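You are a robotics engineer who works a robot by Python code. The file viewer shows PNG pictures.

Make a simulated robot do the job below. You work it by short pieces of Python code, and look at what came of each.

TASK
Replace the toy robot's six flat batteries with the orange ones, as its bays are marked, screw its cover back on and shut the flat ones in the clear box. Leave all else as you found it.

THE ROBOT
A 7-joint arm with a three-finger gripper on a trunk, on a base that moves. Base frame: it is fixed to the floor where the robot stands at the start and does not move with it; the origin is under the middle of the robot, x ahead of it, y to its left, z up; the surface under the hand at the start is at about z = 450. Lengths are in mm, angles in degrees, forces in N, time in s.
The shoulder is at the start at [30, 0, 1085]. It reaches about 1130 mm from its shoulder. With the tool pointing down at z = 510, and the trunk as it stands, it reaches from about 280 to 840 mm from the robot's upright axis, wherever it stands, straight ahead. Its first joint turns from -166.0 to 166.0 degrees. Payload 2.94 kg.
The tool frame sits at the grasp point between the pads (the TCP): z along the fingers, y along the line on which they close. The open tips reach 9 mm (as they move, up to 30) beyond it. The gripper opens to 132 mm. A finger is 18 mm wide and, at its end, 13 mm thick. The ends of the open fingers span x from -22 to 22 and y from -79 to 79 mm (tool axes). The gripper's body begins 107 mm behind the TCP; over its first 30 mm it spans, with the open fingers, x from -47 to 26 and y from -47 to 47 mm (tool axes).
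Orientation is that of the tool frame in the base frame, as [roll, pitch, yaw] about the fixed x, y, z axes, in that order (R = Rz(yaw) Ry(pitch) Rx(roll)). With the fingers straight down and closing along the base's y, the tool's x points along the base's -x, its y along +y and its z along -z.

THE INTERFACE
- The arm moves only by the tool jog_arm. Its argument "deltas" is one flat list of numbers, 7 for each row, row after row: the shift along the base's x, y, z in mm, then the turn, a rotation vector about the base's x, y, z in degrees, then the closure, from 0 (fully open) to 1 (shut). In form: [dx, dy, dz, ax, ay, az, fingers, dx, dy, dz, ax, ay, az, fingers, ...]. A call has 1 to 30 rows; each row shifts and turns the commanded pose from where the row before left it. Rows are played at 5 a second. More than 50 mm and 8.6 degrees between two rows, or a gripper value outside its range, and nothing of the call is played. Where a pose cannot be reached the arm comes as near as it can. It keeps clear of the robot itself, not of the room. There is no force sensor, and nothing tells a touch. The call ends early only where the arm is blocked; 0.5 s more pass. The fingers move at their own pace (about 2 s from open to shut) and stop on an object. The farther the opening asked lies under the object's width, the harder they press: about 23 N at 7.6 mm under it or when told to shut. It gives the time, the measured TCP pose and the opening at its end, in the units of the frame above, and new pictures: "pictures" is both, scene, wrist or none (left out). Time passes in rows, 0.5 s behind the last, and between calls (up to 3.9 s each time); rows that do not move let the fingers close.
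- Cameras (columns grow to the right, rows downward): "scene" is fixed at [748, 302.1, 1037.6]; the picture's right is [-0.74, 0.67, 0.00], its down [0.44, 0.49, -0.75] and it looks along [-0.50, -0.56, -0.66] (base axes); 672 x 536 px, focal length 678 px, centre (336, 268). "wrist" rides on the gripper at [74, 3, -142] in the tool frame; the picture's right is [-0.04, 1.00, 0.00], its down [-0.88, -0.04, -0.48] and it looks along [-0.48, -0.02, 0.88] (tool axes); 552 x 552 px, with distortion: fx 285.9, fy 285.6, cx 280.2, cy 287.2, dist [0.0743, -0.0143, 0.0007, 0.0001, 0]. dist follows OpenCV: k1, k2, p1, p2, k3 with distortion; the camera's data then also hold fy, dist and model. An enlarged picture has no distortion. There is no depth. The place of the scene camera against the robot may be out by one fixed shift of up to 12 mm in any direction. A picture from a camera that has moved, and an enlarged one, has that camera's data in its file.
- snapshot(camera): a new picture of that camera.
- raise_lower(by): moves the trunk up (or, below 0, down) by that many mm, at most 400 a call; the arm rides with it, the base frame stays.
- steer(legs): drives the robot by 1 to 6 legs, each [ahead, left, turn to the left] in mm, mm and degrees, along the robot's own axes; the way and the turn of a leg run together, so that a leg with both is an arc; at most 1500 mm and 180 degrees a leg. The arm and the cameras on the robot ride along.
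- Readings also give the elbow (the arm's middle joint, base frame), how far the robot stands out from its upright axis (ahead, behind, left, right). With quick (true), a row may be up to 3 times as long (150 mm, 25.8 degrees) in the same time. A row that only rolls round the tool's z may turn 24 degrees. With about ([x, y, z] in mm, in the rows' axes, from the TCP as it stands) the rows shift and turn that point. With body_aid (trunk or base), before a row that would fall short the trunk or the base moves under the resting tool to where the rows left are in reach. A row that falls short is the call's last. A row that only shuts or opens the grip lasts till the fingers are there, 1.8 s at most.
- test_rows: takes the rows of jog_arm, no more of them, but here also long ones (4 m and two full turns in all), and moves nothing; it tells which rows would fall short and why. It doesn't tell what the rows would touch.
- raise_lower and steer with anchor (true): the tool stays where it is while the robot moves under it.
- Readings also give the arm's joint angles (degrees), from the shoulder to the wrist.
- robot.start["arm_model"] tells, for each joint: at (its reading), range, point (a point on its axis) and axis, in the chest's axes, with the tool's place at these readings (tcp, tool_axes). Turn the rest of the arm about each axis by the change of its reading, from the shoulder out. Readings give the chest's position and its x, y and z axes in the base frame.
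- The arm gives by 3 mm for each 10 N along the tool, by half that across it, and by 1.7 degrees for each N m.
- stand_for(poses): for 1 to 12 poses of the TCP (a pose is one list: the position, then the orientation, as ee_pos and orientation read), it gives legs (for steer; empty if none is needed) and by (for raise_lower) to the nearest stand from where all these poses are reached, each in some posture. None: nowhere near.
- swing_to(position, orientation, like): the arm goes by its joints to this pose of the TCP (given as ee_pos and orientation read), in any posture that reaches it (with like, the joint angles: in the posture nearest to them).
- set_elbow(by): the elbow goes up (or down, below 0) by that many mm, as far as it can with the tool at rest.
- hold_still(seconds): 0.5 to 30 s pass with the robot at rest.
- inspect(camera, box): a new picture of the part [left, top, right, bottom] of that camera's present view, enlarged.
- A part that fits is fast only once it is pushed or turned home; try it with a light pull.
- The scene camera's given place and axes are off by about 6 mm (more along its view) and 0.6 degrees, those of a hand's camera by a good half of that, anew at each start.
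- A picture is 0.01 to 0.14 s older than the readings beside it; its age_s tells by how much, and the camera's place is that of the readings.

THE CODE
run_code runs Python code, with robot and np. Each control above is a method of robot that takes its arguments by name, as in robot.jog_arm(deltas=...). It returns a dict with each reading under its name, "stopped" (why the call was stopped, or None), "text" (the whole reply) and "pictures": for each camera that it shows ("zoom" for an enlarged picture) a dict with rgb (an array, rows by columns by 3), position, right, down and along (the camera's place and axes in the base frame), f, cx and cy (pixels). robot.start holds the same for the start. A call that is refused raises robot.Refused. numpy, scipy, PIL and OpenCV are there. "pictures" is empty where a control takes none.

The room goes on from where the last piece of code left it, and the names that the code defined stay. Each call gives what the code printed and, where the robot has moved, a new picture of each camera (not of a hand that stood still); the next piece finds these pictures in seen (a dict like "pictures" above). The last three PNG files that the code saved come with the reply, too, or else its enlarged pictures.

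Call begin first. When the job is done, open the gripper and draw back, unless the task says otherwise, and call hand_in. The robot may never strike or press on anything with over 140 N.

Request:
begin()

```text
The code runs in /workdir/runs/start0.
time_s: 0.0
ee_pos: [371.7, -377.9, 710.4]
orientation: [180.0, -0.1, 180.0]
grip_width: 132.2
joint angles: [48.0, 24.2, 40.2, 93.4, 0.1, 22.1, -48.1]
elbow: [240.1, -230.7, 1351.5]
trunk travel left (down, up): [-149.0, 391.0]
robot x, y, heading: [-1.8, -1.7, -0.0]
stands out: [436.0, 270.0, 270.0, 467.0]
chest position: [3.8, -2.7, 1085.1]
chest axes: [[1.0, 0.0, -0.0034], [0.0, 1.0, 0.0023], [0.0034, -0.0023, 1.0]]
at 0 s; pictures: scene, wrist
```

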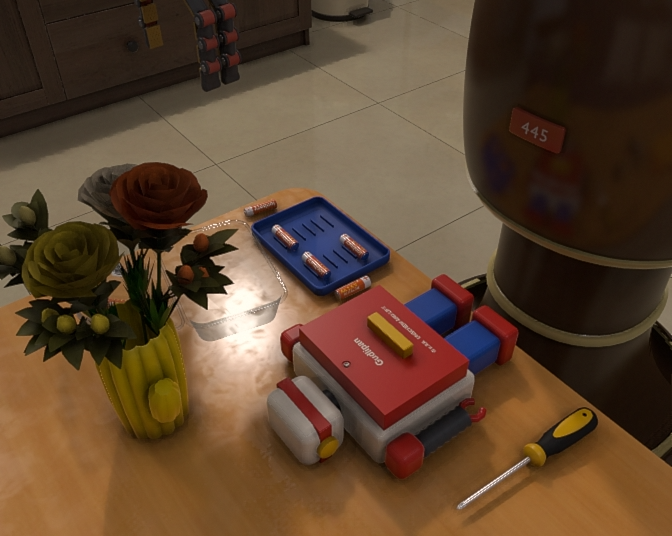

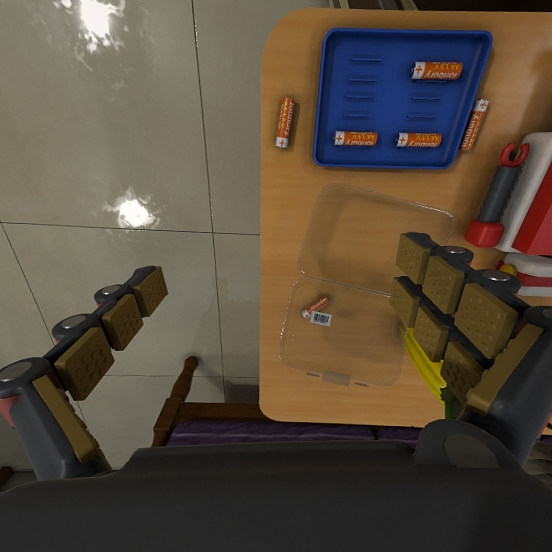

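```python
print({k:v for k,v in robot.start.items() if k not in('pictures',)})
for k,p in robot.start['pictures'].items():
    print(k,{a:b for a,b in p.items() if a!='rgb'})
r=robot.inspect(camera='scene',box=[250,260,530,490])
r=robot.inspect(camera='scene',box=[150,170,410,370])
r=robot.inspect(camera='wrist',box=[260,0,552,290])
print(r['pictures']['zoom']['rgb'].shape, {a:b for a,b in r['pictures']['zoom'].items() if a!='rgb'})
```

```text
{'stopped': None, 'text': 'time_s: 0.0\nee_pos: [371.7, -377.9, 710.4]\norientation: [180.0, -0.1, 180.0]\ngrip_width: 132.2\njoint angles: [48.0, 24.2, 40.2, 93.4, 0.1, 22.1, -48.1]\nelbow: [240.1, -230.7, 1351.5]\ntrunk travel left (down, up): [-149.0, 391.0]\nrobot x, y, heading: [-1.8, -1.7, -0.0]\nstands out: [436.0, 270.0, 270.0, 467.0]\nchest position: [3.8, -2.7, 1085.1]\nchest axes: [[1.0, 0.0, -0.0034], [0.0, 1.0, 0.0023], [0.0034, -0.0023, 1.0]]', 'time_s': 0.0, 'ee_pos': [371.7, -377.9, 710.4], 'orientation': [180.0, -0.1, 180.0], 'grip_width': 132.2, 'joint angles': [48.0, 24.2, 40.2, 93.4, 0.1, 22.1, -48.1], 'elbow': [240.1, -230.7, 1351.5], 'trunk travel left (down, up)': [-149.0, 391.0], 'robot x, y, heading': [-1.8, -1.7, -0.0], 'stands out': [436.0, 270.0, 270.0, 467.0], 'chest position': [3.8, -2.7, 1085.1], 'chest axes': [[1.0, 0.0, -0.0034], [0.0, 1.0, 0.0023], [0.0034, -0.0023, 1.0]], 'arm_model': {'at': [48.03, 24.2, 40.2, 93.36, 0.12, 22.1, -48.14], 'range': [[-164.0, 164.0], [-84.0, 118.0], [-26.0, 95.0], [2.0, 147.0], [-164.0, 164.0], [-115.0, 115.0], [-172.0, 172.0]], 'point': [[26.9, 2.1, -176.8], [26.3, 2.5, 1.2], [86.9, -65.2, 205.5], [233.6, -228.3, 265.5], [293.1, -294.3, 159.3], [365.1, -373.9, -100.1], [365.5, -374.2, -170.1]], 'axis': [[0.0034, -0.0023, -1.0], [0.7434, 0.6688, 0.001], [0.7434, 0.6688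, 0.001], [0.7434, 0.6688, 0.001], [0.2563, -0.2835, -0.9241], [0.7448, 0.6673, 0.0018], [0.0057, -0.0037, -1.0]], 'slides': [False, False, False, False, False, False, False], 'tcp': [366.6, -374.9, -368.1], 'tool_axes': [[-1.0, 0.0, -0.0057], [0.0, 1.0, -0.0037], [0.0057, -0.0037, -1.0]]}}
scene {'position': array([ 748. ,  302.1, 1037.6]), 'right': array([-0.7439,  0.6683,  0.    ]), 'down': array([ 0.4407,  0.4905, -0.7518]), 'along': array([-0.5025, -0.5593, -0.6594]), 'f': 677.8, 'cx': 336.0, 'cy': 268.0, 'age_s': 0.032}
wrist {'position': array([ 298.2, -374.1,  854. ]), 'right': array([4.340e-02, 9.991e-01, 5.000e-04]), 'down': array([ 0.8795, -0.0385,  0.4744]), 'along': array([ 0.4739, -0.0201, -0.8803]), 'f': 285.9, 'cx': 280.2, 'cy': 287.2, 'fy': 285.6, 'dist': array([ 0.0743, -0.0143,  0.0007,  0.0001,  0.    ]), 'model': 'radial', 'age_s': 0.031}
(552, 552, 3) {'position': array([ 298.2, -374.1,  854. ]), 'right': array([4.340e-02, 9.991e-01, 5.000e-04]), 'down': array([ 0.8795, -0.0385,  0.4744]), 'along': array([ 0.4739, -0.0201, -0.8803]), 'f': 566.2, 'cx': 39.9, 'cy': 542.0, 'age_s': 0.031}
at 0 s; pictures: 002_zoom.png, 003_zoom.png, 004_zoom.png
```

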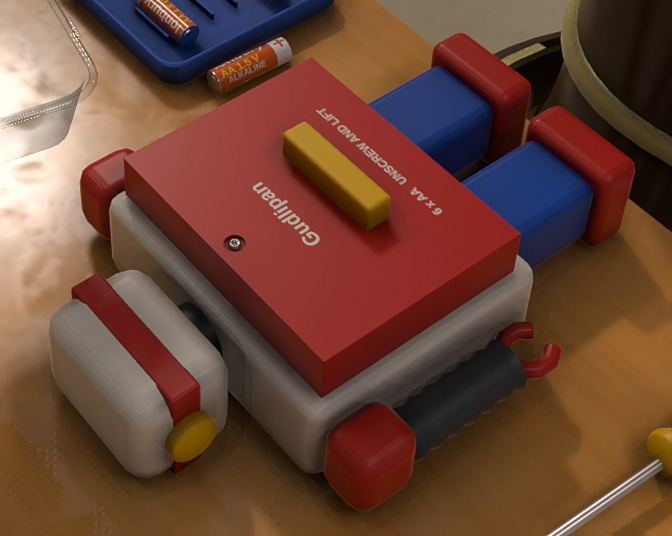

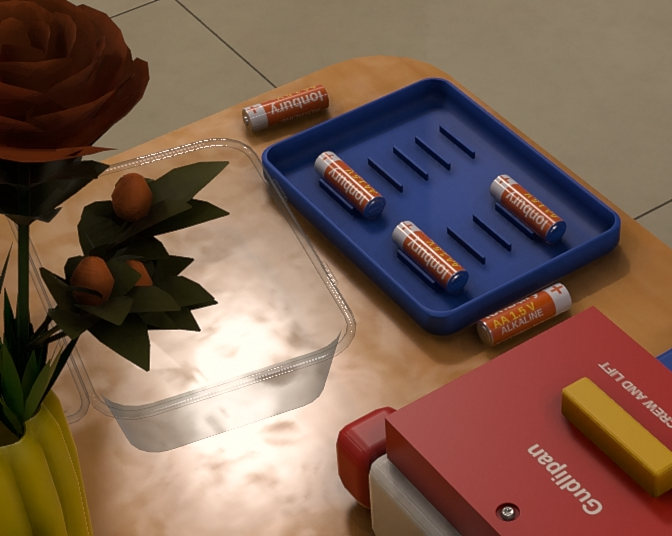

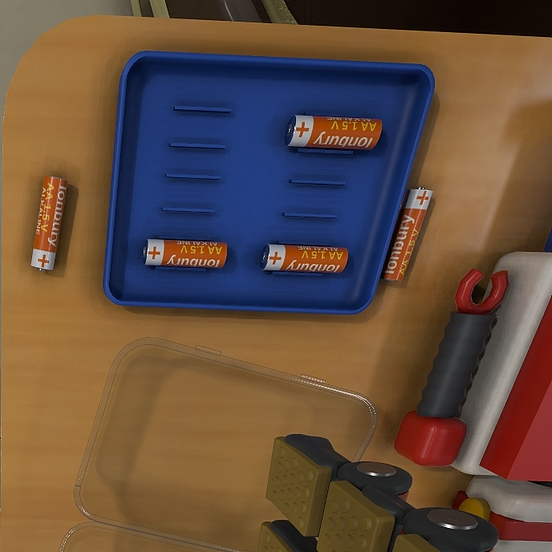

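```python
import cv2, math, time
from PIL import Image
from scipy.spatial.transform import Rotation as Rot
np.set_printoptions(precision=2,suppress=True)
def ray(p,u,v):
    if 'dist' in p and p.get('dist') is not None:
        K=np.array([[p['f'],0,p['cx']],[0,p.get('fy',p['f']),p['cy']],[0,0,1]])
        x,y=cv2.undistortPoints(np.array([[[u,v]]],float),K,np.array(p['dist'],float))[0,0]
    else:
        x=(u-p['cx'])/p['f'];y=(v-p['cy'])/p['f']
    d=np.array(p['along'])+x*np.array(p['right'])+y*np.array(p['down'])
    return np.array(p['position'],float),d/np.linalg.norm(d)
def onz(p,u,v,z):
    o,d=ray(p,u,v);return o+d*(z-o[2])/d[2]
def proj(p,P):
    q=np.array(P,float)-p['position'];z=q@p['along'];x=q@p['right']/z;y=q@p['down']/z
    if 'dist' in p and p.get('dist') is not None:
        k1,k2,p1,p2,k3=p['dist'];r2=x*x+y*y;s=1+k1*r2+k2*r2*r2+k3*r2**3
        x,y=x*s+2*p1*x*y+p2*(r2+2*x*x),y*s+p1*(r2+2*y*y)+2*p2*x*y
    return np.array([p['cx']+p['f']*x,p['cy']+p.get('fy',p['f'])*y])
def tri(obs):
    A=np.zeros((3,3));b=np.zeros(3);L=[]
    for p,u,v in obs:
        o,d=ray(p,u,v);M=np.eye(3)-np.outer(d,d);A+=M;b+=M@o;L.append((o,M))
    X=np.linalg.solve(A,b);return X,[round(float(np.linalg.norm(M@(X-o))),2) for o,M in L]
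S0=robot.start['pictures']['scene'];W0=robot.start['pictures']['wrist']
r=robot.inspect(camera='wrist',box=[250,170,490,410]);Z1=r['pictures']['zoom']
r=robot.inspect(camera='wrist',box=[280,275,360,355])
r=robot.inspect(camera='scene',box=[0,150,300,450])
for n,a,b in [('b1',(261,207),(285,123)),('b2',(285,238),(356,138)),('b3',(316,264),(419,139)),('b4',(353,246),(437,70)),('b5',(353,288),(475,125))]:
    print(n,tri([(S0,*a),(W0,*b)]))
for n,uv,z in [('screw',(346,364),510),('handle',(390,333),520),('sd tip',(459,507),455),('sd end',(592,415),465),('vase',(155,420),450),('rose',(160,190),700)]:
    print(n,onz(S0,*uv,z))
```

```text
b1 (array([ 291.75, -368.31,  451.53]), [0.95, 0.95])
b2 (array([ 312.75, -283.61,  455.69]), [2.33, 2.33])
b3 (array([ 318.83, -210.33,  459.68]), [2.93, 2.93])
b4 (array([ 256.1 , -205.62,  459.38]), [3.98, 3.98])
b5 (array([ 309.82, -148.04,  455.21]), [3.85, 3.85])
screw [437.28 -28.54 510.  ]
handle [380.4 -22.7 520. ]
sd tip [444.19 135.06 455.  ]
sd end [269.08 162.5  465.  ]
vase [ 602.5 -143.4  450. ]
rose [ 535.82 -163.02  700.  ]
at 0 s; pictures: 005_zoom.png, 006_zoom.png, 007_zoom.png
```

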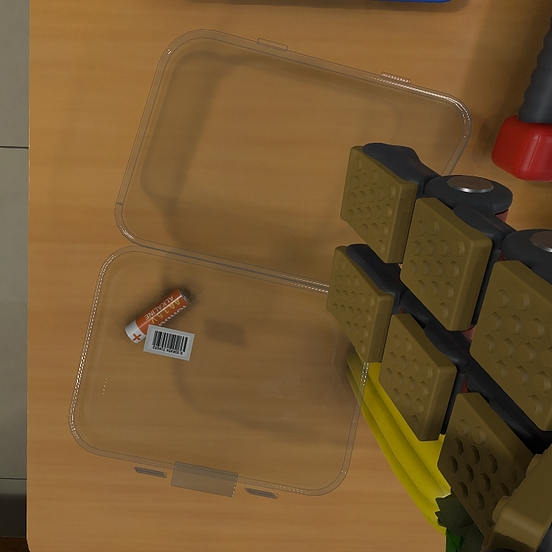

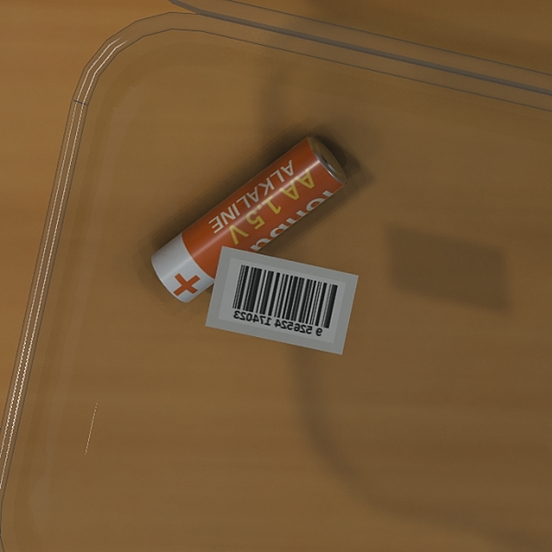

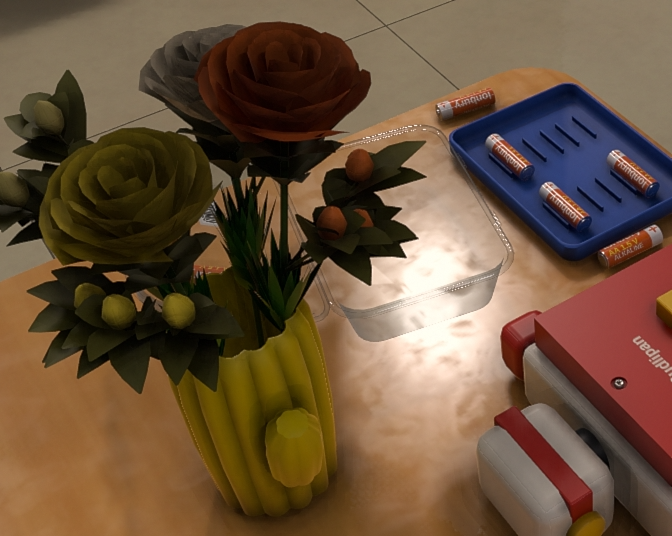

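```python
st={'r':robot.start,'g':0.0}
def upd(r):
    if 'ee_pos' in r: st['r']=r
    if r.get('stopped'): print('STOPPED',r['stopped'])
    return r
def pos(): return np.array(st['r']['ee_pos'],float)
def rot(): return Rot.from_euler('xyz',st['r']['orientation'],degrees=True)
def Rd(yaw=0,tilt=0,side=0):
    # down; yaw about base z; tilt>0: fingers point toward tool +x side (camera looks more straight down)
    return Rot.from_euler('z',yaw,degrees=True)*Rot.from_euler('y',tilt,degrees=True)*Rot.from_euler('x',side,degrees=True)*Rot.from_matrix([[-1,0,0],[0,1,0],[0,0,-1]])
def rows_to(p0,R0,p,R,g,step=40,astep=7):
    dp=np.array(p,float)-p0; rv=(R*R0.inv()).as_rotvec(degrees=True)
    n=max(1,int(np.ceil(np.linalg.norm(dp)/step)),int(np.ceil(np.linalg.norm(rv)/astep)))
    return [list(dp/n)+list(rv/n)+[g] for i in range(n)]
def play(rows,pictures='none',**k):
    r=None
    for i in range(0,len(rows),30):
        r=upd(robot.jog_arm(deltas=[float(x) for row in rows[i:i+30] for x in row],pictures=pictures if i+30>=len(rows) else 'none',**k))
        if r.get('stopped'): break
    return r
def show(): 
    r=st['r'];print('t',r['time_s'],'pos',r['ee_pos'],'ori',r['orientation'],'w',r['grip_width'],'J',r['joint angles'])
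def go(p=None,R=None,g=None,step=40,astep=7,pictures='none',**k):
    if g is not None: st['g']=g
    p=pos() if p is None else np.array(p,float); R=rot() if R is None else R
    r=play(rows_to(pos(),rot(),p,R,st['g'],step,astep),pictures,**k)
    e=pos()-p; ea=np.degrees((rot()*R.inv()).magnitude())
    if np.linalg.norm(e)>2 or ea>1: print('  err',e,round(ea,2))
    return r
def snap(c='wrist'):
    return robot.snapshot(camera=c)['pictures'][c]
def zoom(box,c='wrist'):
    return robot.inspect(camera=c,box=[int(b) for b in box])['pictures']['zoom']
def save(p,n):
    Image.fromarray(p['rgb'] if isinstance(p,dict) else p).save(n+'.png')
r=go([350,-250,730],Rd(0),pictures='wrist');W1=r['pictures']['wrist'];save(W1,'w1');show()
r=go([370,-20,700],Rd(0),pictures='wrist');W2=r['pictures']['wrist'];show()
print(r['text'])
```

```text
err [-0.2  2.2  3.3] 0.1
t 2.1 pos [349.8, -247.8, 733.3] ori [180.0, -0.1, 180.0] w 132.2 J [38.0, 11.9, 44.9, 108.4, 0.3, 14.8, -38.2]
t 3.9 pos [371.0, -20.7, 699.8] ori [-179.8, 0.0, -179.9] w 132.2 J [3.2, 10.7, 50.4, 113.5, -1.6, 5.2, -1.6]
time_s: 3.9
ee_pos: [371.0, -20.7, 699.8]
orientation: [-179.8, 0.0, -179.9]
grip_width: 132.2
joint angles: [3.2, 10.7, 50.4, 113.5, -1.6, 5.2, -1.6]
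elbow: [283.4, -15.9, 1373.8]
joints allow a turn about the tool's z of: [340.0, -330.0]
trunk travel left (down, up): [-149.0, 391.0]
robot x, y, heading: [-1.8, -1.7, -0.0]
stands out: [418.0, 270.0, 270.0, 270.0]
chest position: [2.6, 1.3, 1084.2]
chest axes: [[1.0, 0.0, -0.0036], [0.0, 1.0, -0.0003], [0.0036, 0.0003, 1.0]]
at 4 s; pictures: scene, wrist, w1.png
```

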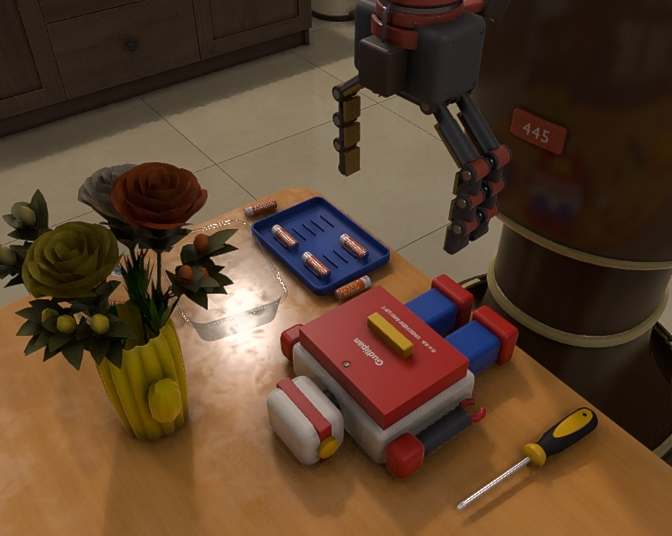

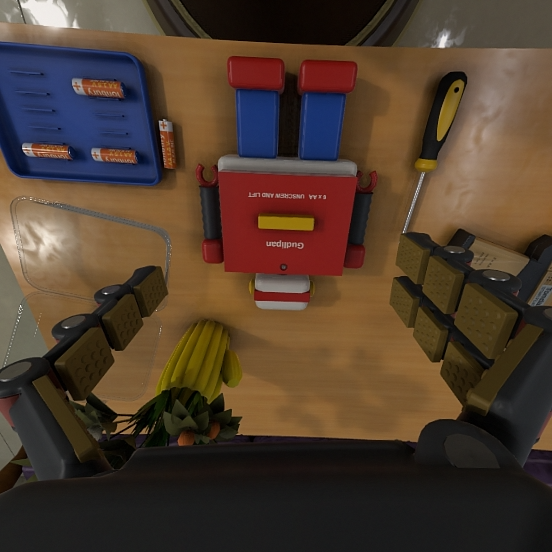

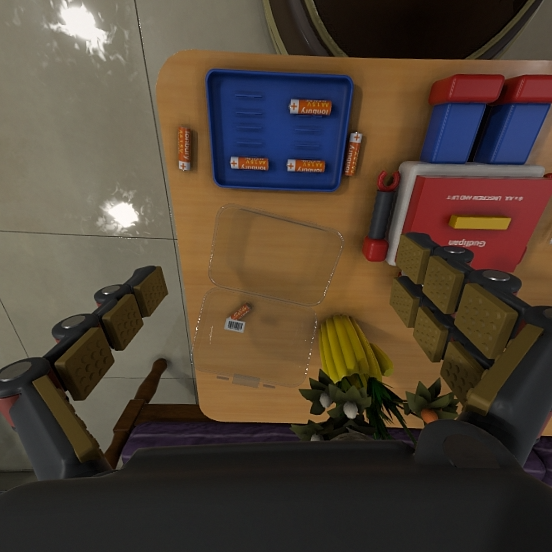

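```python
Z2=zoom([190,130,390,330]);save(Z2,'z2')
r=go([370,170,690],Rd(0),pictures='wrist');W3=r['pictures']['wrist'];show()
Z3=zoom([180,30,400,250]);save(Z3,'z3')
```

```text
err [-3.7  0.5 -1.3] 0.14
t 5.9 pos [366.3, 170.5, 688.7] ori [-179.9, 0.1, 180.0] w 132.2 J [-26.8, 14.2, 49.9, 107.8, -0.3, 7.9, 27.1]
at 6 s; pictures: scene, wrist, z2.png, z3.png
```

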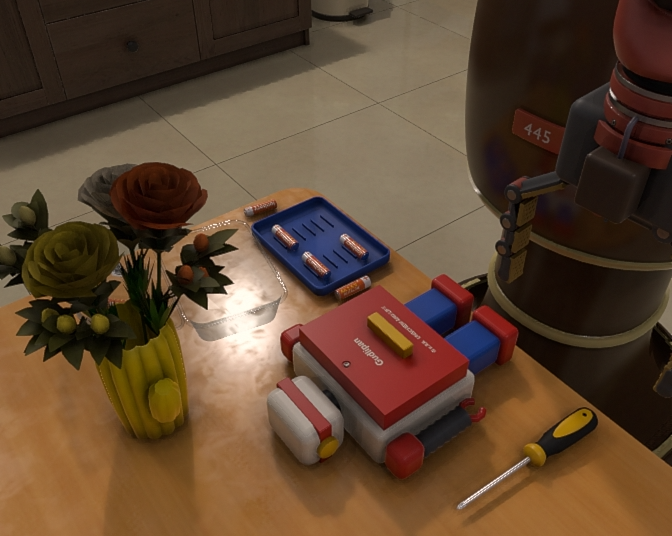

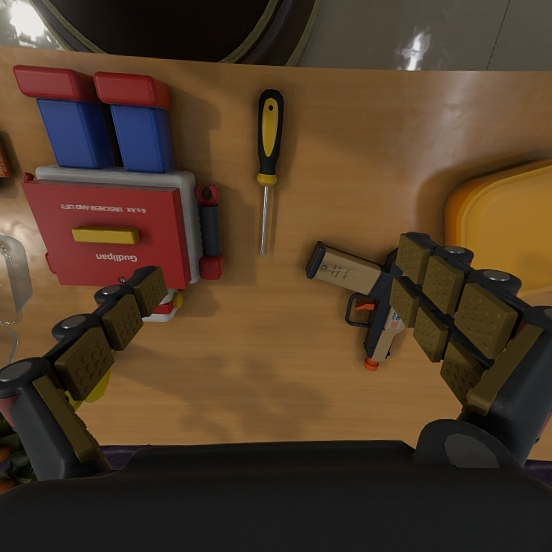

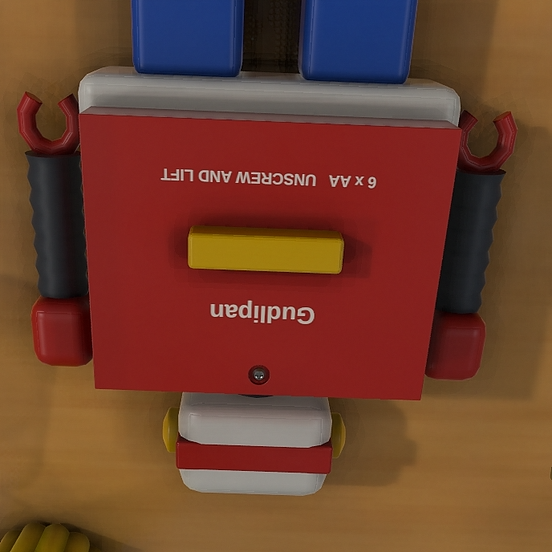

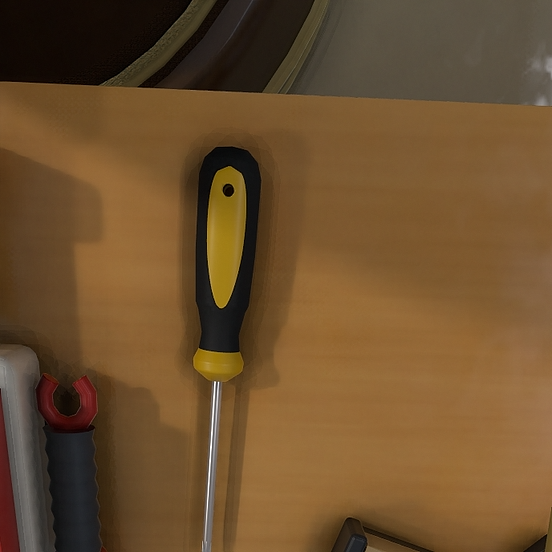

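```python
r=go([420,60,640],Rd(45),g=0.0);show()
ims=[]
def grip(g,n=1):
    st['g']=g
    r=play([[0,0,0,0,0,0,g]]*n)
    return r['grip_width']
for g in (0,0.5,0.8,1.0):
    w=grip(g,2);print(g,w,st['r']['time_s'],st['r']['ee_pos'])
    c=proj(S0,pos()+[0,0,40])
    z=zoom([c[0]-135,max(0,c[1]-135),c[0]+135,max(0,c[1]-135)+215],'scene');ims.append(z['rgb'])
    if g==0.8: save(snap(),'w08')
print([i.shape for i in ims])
save(np.vstack([np.hstack(ims[:2]),np.hstack(ims[2:])]),'hand')
```

```text
  err [ 4.  -1.9  1.2] 0.33
t 8.4 pos [424.0, 58.1, 641.2] ori [179.9, -0.1, -135.3] w 132.2 J [-8.3, 20.6, 53.2, 99.5, 0.8, 6.5, -37.2]
0 132.2 8.9 [423.8, 58.2, 641.1]
0.5 65.6 10.7 [423.8, 58.1, 641.3]
0.8 26.9 11.9 [423.8, 58.0, 640.8]
1.0 0.0 13.1 [422.2, 58.7, 640.2]
[(536, 672, 3), (536, 672, 3), (536, 672, 3), (536, 672, 3)]
at 13 s; pictures: scene, wrist, w08.png, hand.png
```

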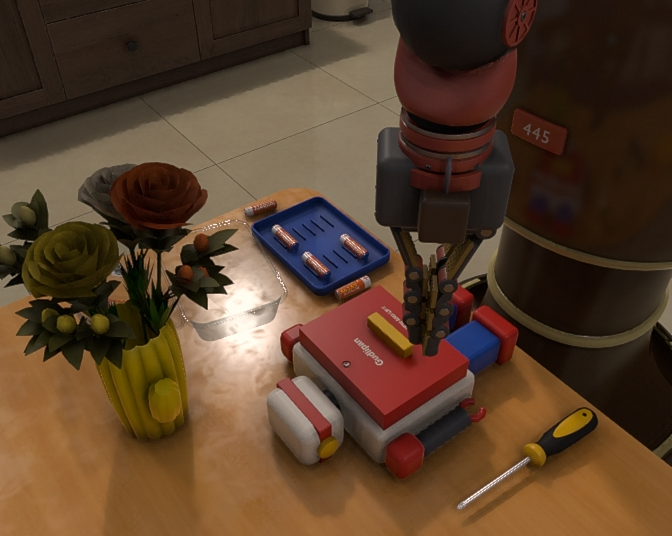

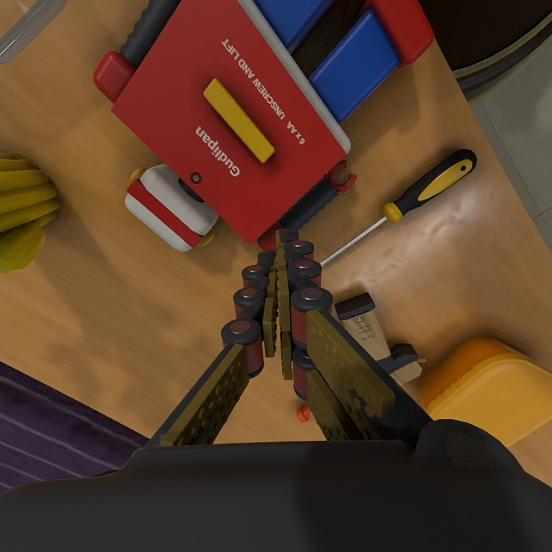

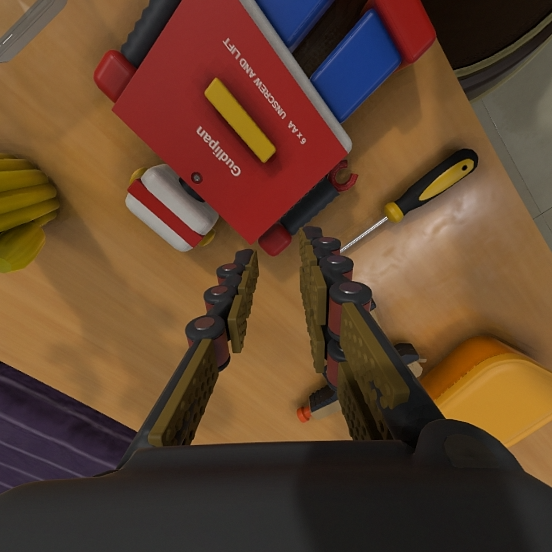

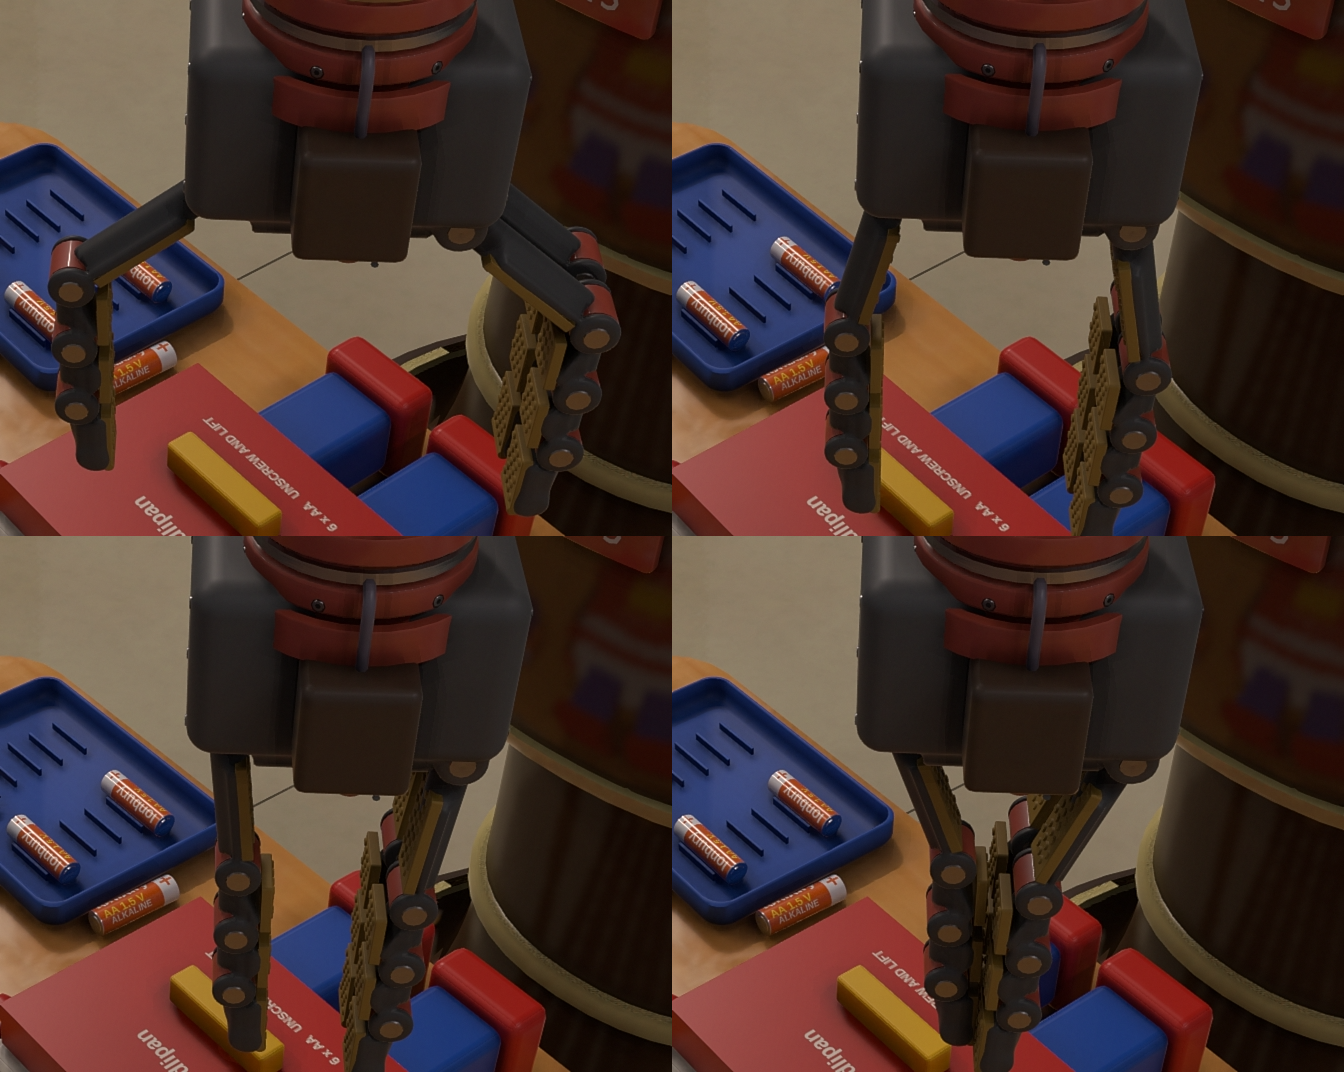

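```python
a=np.array(Image.open('w08.png').convert('L'),np.float32)[20:220,100:450];b=cv2.cvtColor(seen['wrist']['rgb'],cv2.COLOR_RGB2GRAY).astype(np.float32)[20:220,100:450]
print('shift px',cv2.phaseCorrelate(a,b))
cmd={'p':np.array([422.9,58.0,638.2])+[0,1,2.0],'R':Rd(44.85)}
def play(rows,pictures='none',**k):
    r=None
    for i in range(0,len(rows),30):
        ch=rows[i:i+30]
        r=upd(robot.jog_arm(deltas=[float(x) for row in ch for x in row],pictures=pictures if i+30>=len(rows) else 'none',**k))
        for row in ch:
            cmd['p']=cmd['p']+np.array(row[:3]);cmd['R']=Rot.from_rotvec(row[3:6],degrees=True)*cmd['R']
        st['g']=ch[-1][6]
        if r.get('stopped'):
            print(r['text']);cmd['p']=pos();cmd['R']=rot();break
    return r
def err():
    return pos()-cmd['p'],(rot()*cmd['R'].inv()).as_rotvec(degrees=True)
def go(p=None,R=None,g=None,step=40,astep=7,pictures='none',quiet=False,**k):
    if g is not None: st['g']=g
    p=cmd['p'] if p is None else np.array(p,float); R=cmd['R'] if R is None else R
    r=play(rows_to(cmd['p'],cmd['R'],p,R,st['g'],step,astep),pictures,**k)
    e,ea=err()
    if not quiet: print('  at',p,'err',e,ea,'w',r['grip_width'])
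    return r
views=[]
def view(boxes=(),name=None):
    r=robot.snapshot(camera='wrist');p=r['pictures']['wrist']
    v=dict(p=p,cp=cmd['p'].copy(),cR=cmd['R'],mp=pos(),mR=rot(),z=[zoom(b) for b in boxes],w=st['r']['grip_width'])
    views.append(v)
    if name: save(p,name)
    return v
grip(0,2)
for p,R in [([420,60,640],Rd(45)),([400,0,620],Rd(0)),([400,-30,640],Rd(-45)),([360,-40,660],Rd(-90)),([330,-30,640],Rd(0,20)),([330,-100,660],Rd(0,0,15)),([400,60,660],Rd(0,0,-15)),([380,20,640],Rd(90)),([400,0,700],Rd(20,-15))]:
    go(p,R);robot.hold_still(seconds=0.5);view()
    print(st['r']['chest position'],st['r']['joint angles'])
save(np.vstack([np.hstack([v['p']['rgb'] for v in views[i:i+3]]) for i in (0,3,6)]),'cal')
```

```text
shift px ((-0.7916105784480294, 0.14132572215625316), 0.9831111738416883)
  at [420.  60. 640.] err [-0.9 -0.1 -0.5] [ 0.21  0.07 -0.3 ] w 131.2
[3.9, 2.2, 1084.4] [-8.5, 20.9, 52.9, 100.2, 1.8, 5.9, -38.1]
  at [400.   0. 620.] err [-0.1 -3.   1.1] [0.4 0.  0.3] w 131.2
[5.9, 1.0, 1084.5] [0.6, 22.3, 54.8, 101.3, 14.6, 1.5, -15.4]
  at [400. -30. 640.] err [-2.1 -1.6 -1. ] [ 0.07 -0.21  0.1 ] w 131.2
[6.2, 0.8, 1084.5] [5.0, 25.1, 45.7, 108.6, 32.9, 0.3, 7.1]
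  at [360. -40. 660.] err [ 0.1 -0.9  1.1] [-0.2 -0.1 -0.1] w 131.2
[4.4, 1.4, 1085.2] [7.0, 16.3, 52.0, 111.5, 53.9, -0.2, 29.1]
  at [330. -30. 640.] err [0.  0.1 2. ] [0.09 0.   0.27] w 131.2
[4.8, 1.1, 1083.3] [4.6, 40.2, 25.7, 116.7, -5.0, 17.2, 0.2]
  at [ 330. -100.  660.] err [ 1.  -3.9  0.4] [ 0.4 -0.2  0.2] w 131.2
[2.6, -0.3, 1085.1] [30.3, 12.9, 59.8, 103.5, 50.1, 17.6, -80.0]
  at [400.  60. 660.] err [-0.8 -2.8  1.8] [0.3 0.1 0.3] w 131.2
[4.0, 2.0, 1094.5] [-18.7, 43.6, 15.0, 124.5, 96.2, -14.0, -77.3]
  at [380.  20. 640.] err [-0.2 -2.1  1.4] [0.1 0.4 0.3] w 131.2
[4.1, 1.9, 1094.2] [-2.8, 20.5, 54.1, 105.1, 10.4, 0.4, -97.9]
  at [400.   0. 700.] err [ 0.3 -0.7  2.2] [ 0.13 -0.06  0.33] w 131.2
[2.9, -0.2, 1098.2] [4.8, -21.4, 91.4, 92.9, 63.5, 7.2, -87.6]
at 40 s; pictures: scene, wrist, cal.png
```

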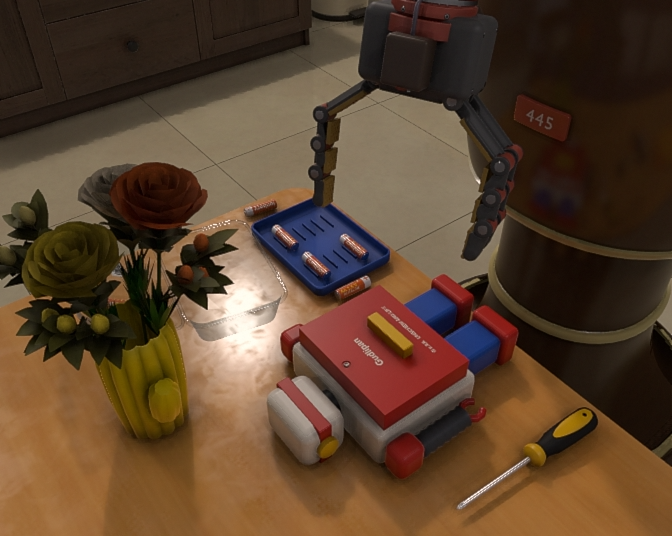

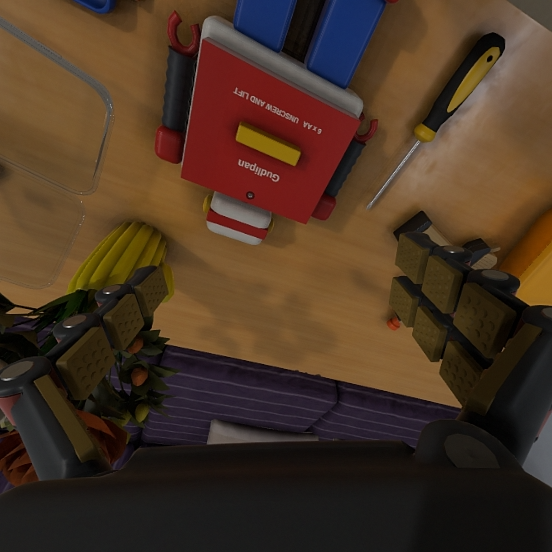

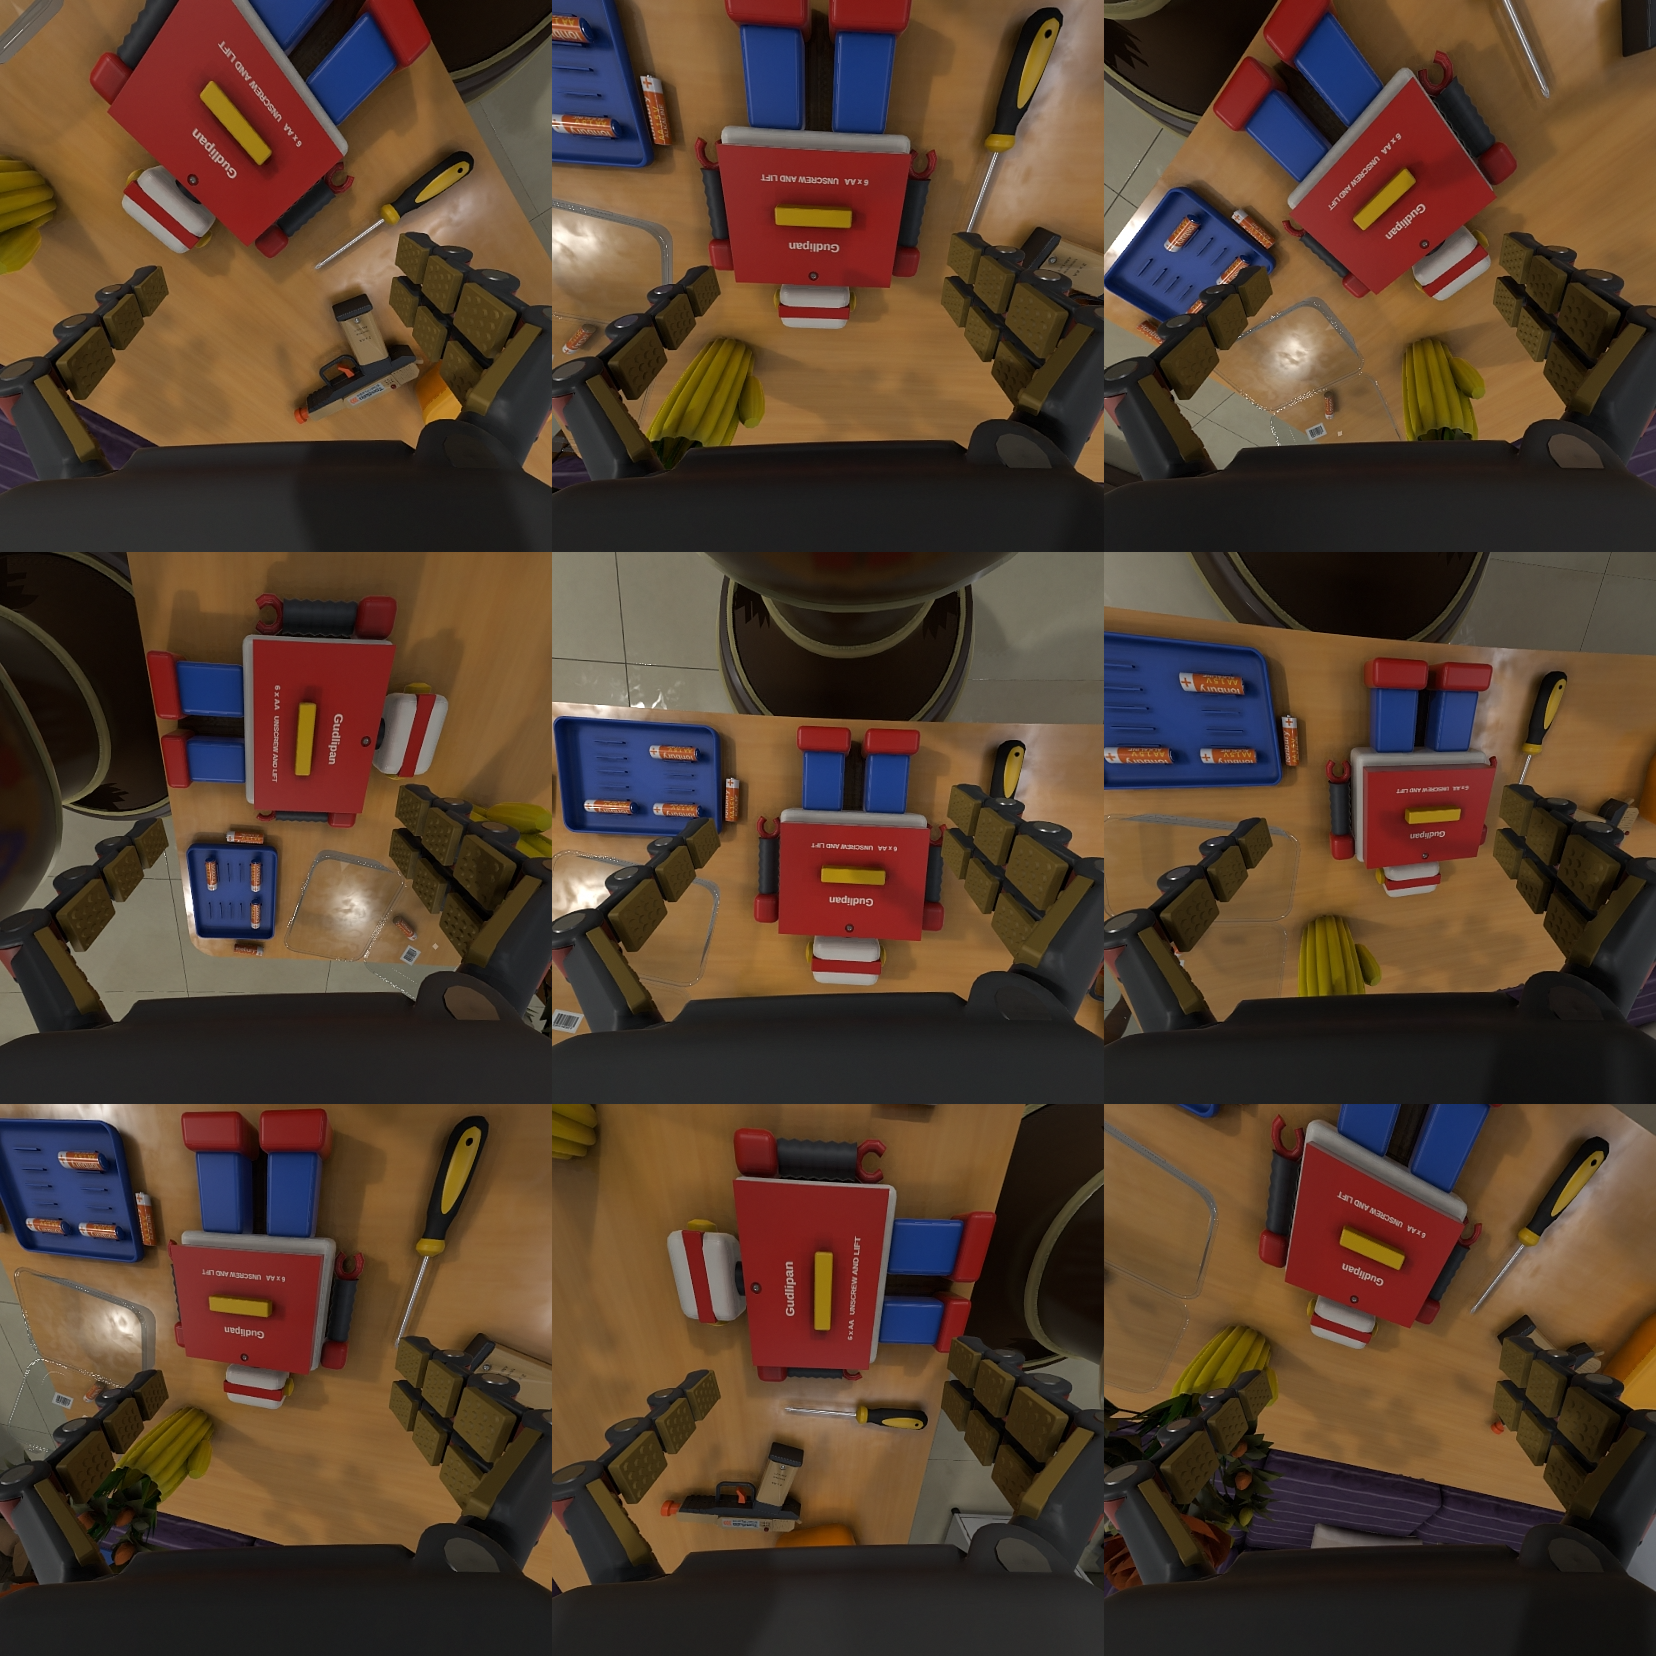

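```python
from scipy.optimize import least_squares
def projN(p,P):
    q=np.asarray(P,float)-p['position'];z=q@p['along'];x=q@p['right']/z;y=q@p['down']/z
    if p.get('dist') is not None:
        k1,k2,p1,p2,k3=p['dist'];r2=x*x+y*y;s=1+k1*r2+k2*r2*r2+k3*r2**3
        x,y=x*s+2*p1*x*y+p2*(r2+2*x*x),y*s+p1*(r2+2*y*y)+2*p2*x*y
    return np.stack([p['cx']+p['f']*x,p['cy']+p.get('fy',p['f'])*y],-1)
def ortho(p,z,x0,x1,y0,y1,res):
    # rows = +x downward, cols = +y rightward
    xs=np.arange(x0,x1,res);ys=np.arange(y0,y1,res)
    X,Y=np.meshgrid(xs,ys,indexing='ij');P=np.stack([X,Y,np.full_like(X,z,dtype=float)],-1)
    uv=projN(p,P).astype(np.float32)
    return cv2.remap(p['rgb'],uv[...,0],uv[...,1],cv2.INTER_CUBIC),uv
def camR(p): return np.stack([p['right'],p['down'],p['along']],1)
# nominal hand-eye
hs=[]
for v in views:
    Rt=v['mR'].as_matrix();hs.append((Rt.T@(v['p']['position']-v['mp']),Rt.T@camR(v['p'])))
print(np.array([h[0] for h in hs]))
HE_p0=np.mean([h[0] for h in hs],0);HE_R0=Rot.from_matrix([h[1] for h in hs]).mean()
print(HE_p0,HE_R0.as_matrix().T)
# mask of own hand
stack=np.array([v['p']['rgb'] for v in views],float)
hm=np.zeros((552,552),np.uint8)
cv2.fillPoly(hm,[np.array([[0,355],[60,305],[130,258],[175,258],[175,300],[100,410],[130,435],[400,430],[380,310],[392,225],[440,225],[552,290],[552,552],[0,552]])],255)
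sift=cv2.SIFT_create(contrastThreshold=0.02)
feats=[]
for v in views:
    im,uv=ortho(v['p'],490,200,620,-330,280,0.4)
    ok=(uv[...,0]>6)&(uv[...,0]<546)&(uv[...,1]>6)&(uv[...,1]<546)
    m=cv2.remap(hm,uv[...,0],uv[...,1],cv2.INTER_NEAREST)
    k,d=sift.detectAndCompute(cv2.cvtColor(im,cv2.COLOR_RGB2GRAY),(ok&(m==0)).astype(np.uint8)*255)
    keep=[i for i,q in enumerate(k) if q.size<22]
    pts=np.array([projN(v['p'],[200+k[i].pt[1]*0.4,-330+k[i].pt[0]*0.4,490]) for i in keep])
    feats.append((pts,d[keep]))
par={}
def find(a):
    while par.setdefault(a,a)!=a:a=par[a]
    return a
bf=cv2.BFMatcher()
for i in range(9):
    for j in range(i+1,9):
        for m,n in bf.knnMatch(feats[i][1],feats[j][1],k=2):
            if m.distance<0.7*n.distance:
                X,e=tri([(views[i]['p'],*feats[i][0][m.queryIdx]),(views[j]['p'],*feats[j][0][m.trainIdx])])
                if e[0]<3 and 430<X[2]<570: par[find((i,m.queryIdx))]=find((j,m.trainIdx))
tr={}
for a in list(par): tr.setdefault(find(a),[]).append(a)
tracks=[t for t in tr.values() if len(t)>=3 and len({a[0] for a in t})==len(t)]
print(len(tracks),np.bincount([a[0] for t in tracks for a in t]))
```

```text
[[  74.01    2.8  -142.62]
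 [  75.08    5.38 -140.97]
 [  73.71    3.6  -143.92]
 [  75.21    3.31 -141.56]
 [  73.85    1.66 -140.94]
 [  75.13    5.05 -142.75]
 [  73.43    4.6  -142.4 ]
 [  73.54    3.67 -141.31]
 [  73.91    2.74 -142.47]]
[  74.21    3.65 -142.1 ] [[-0.04  1.    0.  ]
 [-0.88 -0.04 -0.47]
 [-0.47 -0.02  0.88]]
344 [190 229 222 179 171  78 142 147 178]
at 40 s; pictures: none, as the robot has not moved
```

```python
from scipy.sparse import lil_matrix
WI=dict(f=285.9,fy=285.6,cx=280.2,cy=287.2,dist=np.array([0.0743,-0.0143,0.0007,0.0001,0.]))
def mkcam(p,R,base=WI):
    M=R.as_matrix();d={k:base[k] for k in base if k in('f','fy','cx','cy','dist','rgb')}
    d.update(position=np.array(p,float),right=M[:,0],down=M[:,1],along=M[:,2]);return d
def runBA(mode,sp=1.0,sa=0.2):
    T=[]
    for v in views[:9]:
        if mode=='cmd':T.append((v['cp'],v['cR']))
        else:
            Rt=Rot.from_matrix(camR(v['p']))*HE_R0.inv();T.append((v['p']['position']-Rt.apply(HE_p0),Rt))
    X0=np.array([tri([(views[i]['p'],*feats[i][0][k]) for i,k in t])[0] for t in tracks])
    ob=[[(n,feats[i][0][k]) for n,t in enumerate(tracks) for (i,k) in t if i==j] for j in range(9)]
    idx=[np.array([o[0] for o in b]) for b in ob];uv=[np.array([o[1] for o in b]) for b in ob]
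    def f(x):
        hp=HE_p0+x[:3];hR=Rot.from_rotvec(x[3:6],degrees=True)*HE_R0;X=x[60:].reshape(-1,3);o=[]
        for j in range(9):
            d=x[6+6*j:12+6*j];Rt=Rot.from_rotvec(d[3:],degrees=True)*T[j][1]
            c=mkcam(T[j][0]+d[:3]+Rt.apply(hp),Rt*hR)
            o.append(((projN(c,X[idx[j]])-uv[j])/0.3).ravel())
        d=x[6:60].reshape(9,6)
        o.append((d/np.array([sp]*3+[sa]*3)).ravel());o.append(x[:6]/[4,4,4,.6,.6,.6])
        return np.concatenate(o)
    x0=np.r_[np.zeros(60),X0.ravel()];m=len(f(x0));S=lil_matrix((m,len(x0)),dtype=int);r0=0
    for j in range(9):
        for n in idx[j]:
            S[r0:r0+2,:6]=1;S[r0:r0+2,6+6*j:12+6*j]=1;S[r0:r0+2,60+3*n:63+3*n]=1;r0+=2
    for k in range(54):S[r0+k,6+k]=1
    for k in range(6):S[r0+54+k,k]=1
    from scipy.optimize._numdiff import approx_derivative,group_columns
    gr=group_columns(S);x=x0.copy()
    for it in range(12):
        r=f(x);J=approx_derivative(f,x,sparsity=(S,gr)).toarray()
        w=np.ones(m);w[:r0]=1/np.sqrt(1+(r[:r0]/1.5)**2)
        Jw=J*w[:,None];H=Jw.T@Jw;x=x-np.linalg.solve(H+1e-6*np.eye(len(x)),Jw.T@(r*w))
    r=f(x);print(mode,'med px',np.median(abs(r[:r0]))*0.3,'HE',x[:6],'sd',np.sqrt(np.diag(np.linalg.inv(H))[:6]));print(x[6:60].reshape(9,6))
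    return x,T
xc,Tc=runBA('cmd');xm,Tm=runBA('meas')
```

```text
cmd med px 0.08111279023611928 HE [-1.26  0.79 -0.02 -0.18 -0.05  0.19] sd [0.58 0.58 1.92 0.1  0.1  0.25]
[[ 0.15  0.45 -0.5  -0.02 -0.17 -0.33]
 [-0.74  0.03 -0.71  0.16  0.    0.13]
 [-0.65  0.13 -1.15  0.01 -0.06 -0.06]
 [-0.05  0.58  0.24 -0.14 -0.   -0.01]
 [ 0.39  0.86 -0.17 -0.05  0.02  0.  ]
 [ 0.96 -0.49  0.08 -0.03  0.08  0.1 ]
 [ 0.48 -0.74  0.19  0.1   0.18  0.12]
 [-0.65 -0.78  0.6  -0.04 -0.08 -0.03]
 [ 0.12 -0.04  1.42 -0.01 -0.01  0.05]]
meas med px 0.0813429492403941 HE [-1.42  2.12 -1.01  0.11  0.14  0.16] sd [0.58 0.58 1.92 0.1  0.1  0.25]
[[ 0.78 -0.03  0.17  0.05 -0.09  0.02]
 [-0.23 -0.19 -0.25  0.03  0.02  0.  ]
 [ 0.5   0.58 -1.18 -0.07 -0.03 -0.05]
 [-0.75 -0.29  0.59 -0.06 -0.09 -0.02]
 [-0.22  0.69  0.07  0.01  0.02 -0.01]
 [ 0.59 -0.05  0.08 -0.07  0.13  0.12]
 [ 0.23 -0.21 -0.37 -0.02  0.03  0.02]
 [-0.21 -0.38  0.85  0.04 -0.11 -0.02]
 [-0.68 -0.13  0.02  0.08  0.12 -0.02]]
at 40 s; pictures: none, as the robot has not moved
```

```python
HE_p=HE_p0+xm[:3];HE_R=Rot.from_rotvec(xm[3:6],degrees=True)*HE_R0
dps=[];dRs=[]
for j,v in enumerate(views[:9]):
    d=xm[6+6*j:12+6*j];Rt=Rot.from_rotvec(d[3:],degrees=True)*Tm[j][1];pt=Tm[j][0]+d[:3]
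    v['c']=mkcam(pt+Rt.apply(HE_p),Rt*HE_R,v['p']);dps.append(pt-v['cp']);dRs.append((Rt*v['cR'].inv()).as_rotvec(degrees=True))
print(np.array(dps),np.mean(dps,0));print(np.array(dRs),np.mean(dRs,0))
MAP=xm[60:].reshape(-1,3)
c=MAP[(MAP[:,0]>340)&(MAP[:,0]<440)&(abs(MAP[:,1]+25)<60)]
print(np.percentile(c[:,2],[10,25,50,75,90]))
zc=np.median(c[:,2]);cc=c[abs(c[:,2]-zc)<1.5];print('plane',np.linalg.lstsq(np.c_[cc[:,0]-390,cc[:,1]+25,np.ones(len(cc))],cc[:,2],rcond=None)[0]*[1000,1000,1])
o=MAP[MAP[:,2]<475];print(np.histogram(o[:,2],bins=np.arange(440,476,2)))
from PIL import ImageDraw
def grid(im,x0,y0,res,stepmm=20):
    I=Image.fromarray(im.copy());D=ImageDraw.Draw(I,'RGBA');H,Wd=im.shape[:2]
    for x in np.arange(np.ceil(x0/stepmm)*stepmm,x0+H*res,stepmm):
        D.line([(0,(x-x0)/res),(Wd,(x-x0)/res)],fill=(0,255,255,70));D.text((2,(x-x0)/res),'%g'%x,fill=(255,255,255,255))
    for y in np.arange(np.ceil(y0/stepmm)*stepmm,y0+Wd*res,stepmm):
        D.line([((y-y0)/res,0),((y-y0)/res,H)],fill=(0,255,255,70));D.text(((y-y0)/res+2,2),'%g'%y,fill=(255,255,255,255))
    return np.array(I)
def og(c,z,x0,x1,y0,y1,res,stepmm=20): return grid(ortho(c,z,x0,x1,y0,y1,res)[0],x0,y0,res,stepmm)
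save(og(views[1]['c'],zc,300,470,-120,70,0.25,10),'o1')
save(np.hstack([og(views[k]['c'],463,220,480,90,220,0.33) for k in (0,6,7)]),'o2')
```

```text
[[ 0.37 -0.55  0.1 ]
 [-1.06 -1.58 -0.19]
 [-1.18 -1.32 -0.36]
 [-0.74 -0.54  1.32]
 [-0.2  -1.22  0.87]
 [ 0.44 -3.31  1.22]
 [ 0.13 -1.71  1.35]
 [-0.3  -1.98  1.37]
 [ 0.13 -1.61  2.67]] [-0.27 -1.54  0.93]
[[ 0.24  0.04 -0.17]
 [ 0.38 -0.04  0.29]
 [ 0.01 -0.26  0.1 ]
 [-0.4  -0.14  0.16]
 [ 0.12 -0.02  0.07]
 [ 0.17  0.05  0.21]
 [ 0.38  0.17  0.36]
 [ 0.07  0.31  0.12]
 [ 0.23  0.06  0.28]] [0.13 0.02 0.16]
[524.02 524.3  524.54 524.76 525.07]
plane [  0.86   0.55 524.51]
(array([ 0,  0,  1,  0,  1,  1,  3,  0,  5, 12,  8, 12,  7,  0,  2,  4,  6]), array([440, 442, 444, 446, 448, 450, 452, 454, 456, 458, 460, 462, 464,
       466, 468, 470, 472, 474]))
at 40 s; pictures: o1.png, o2.png
```

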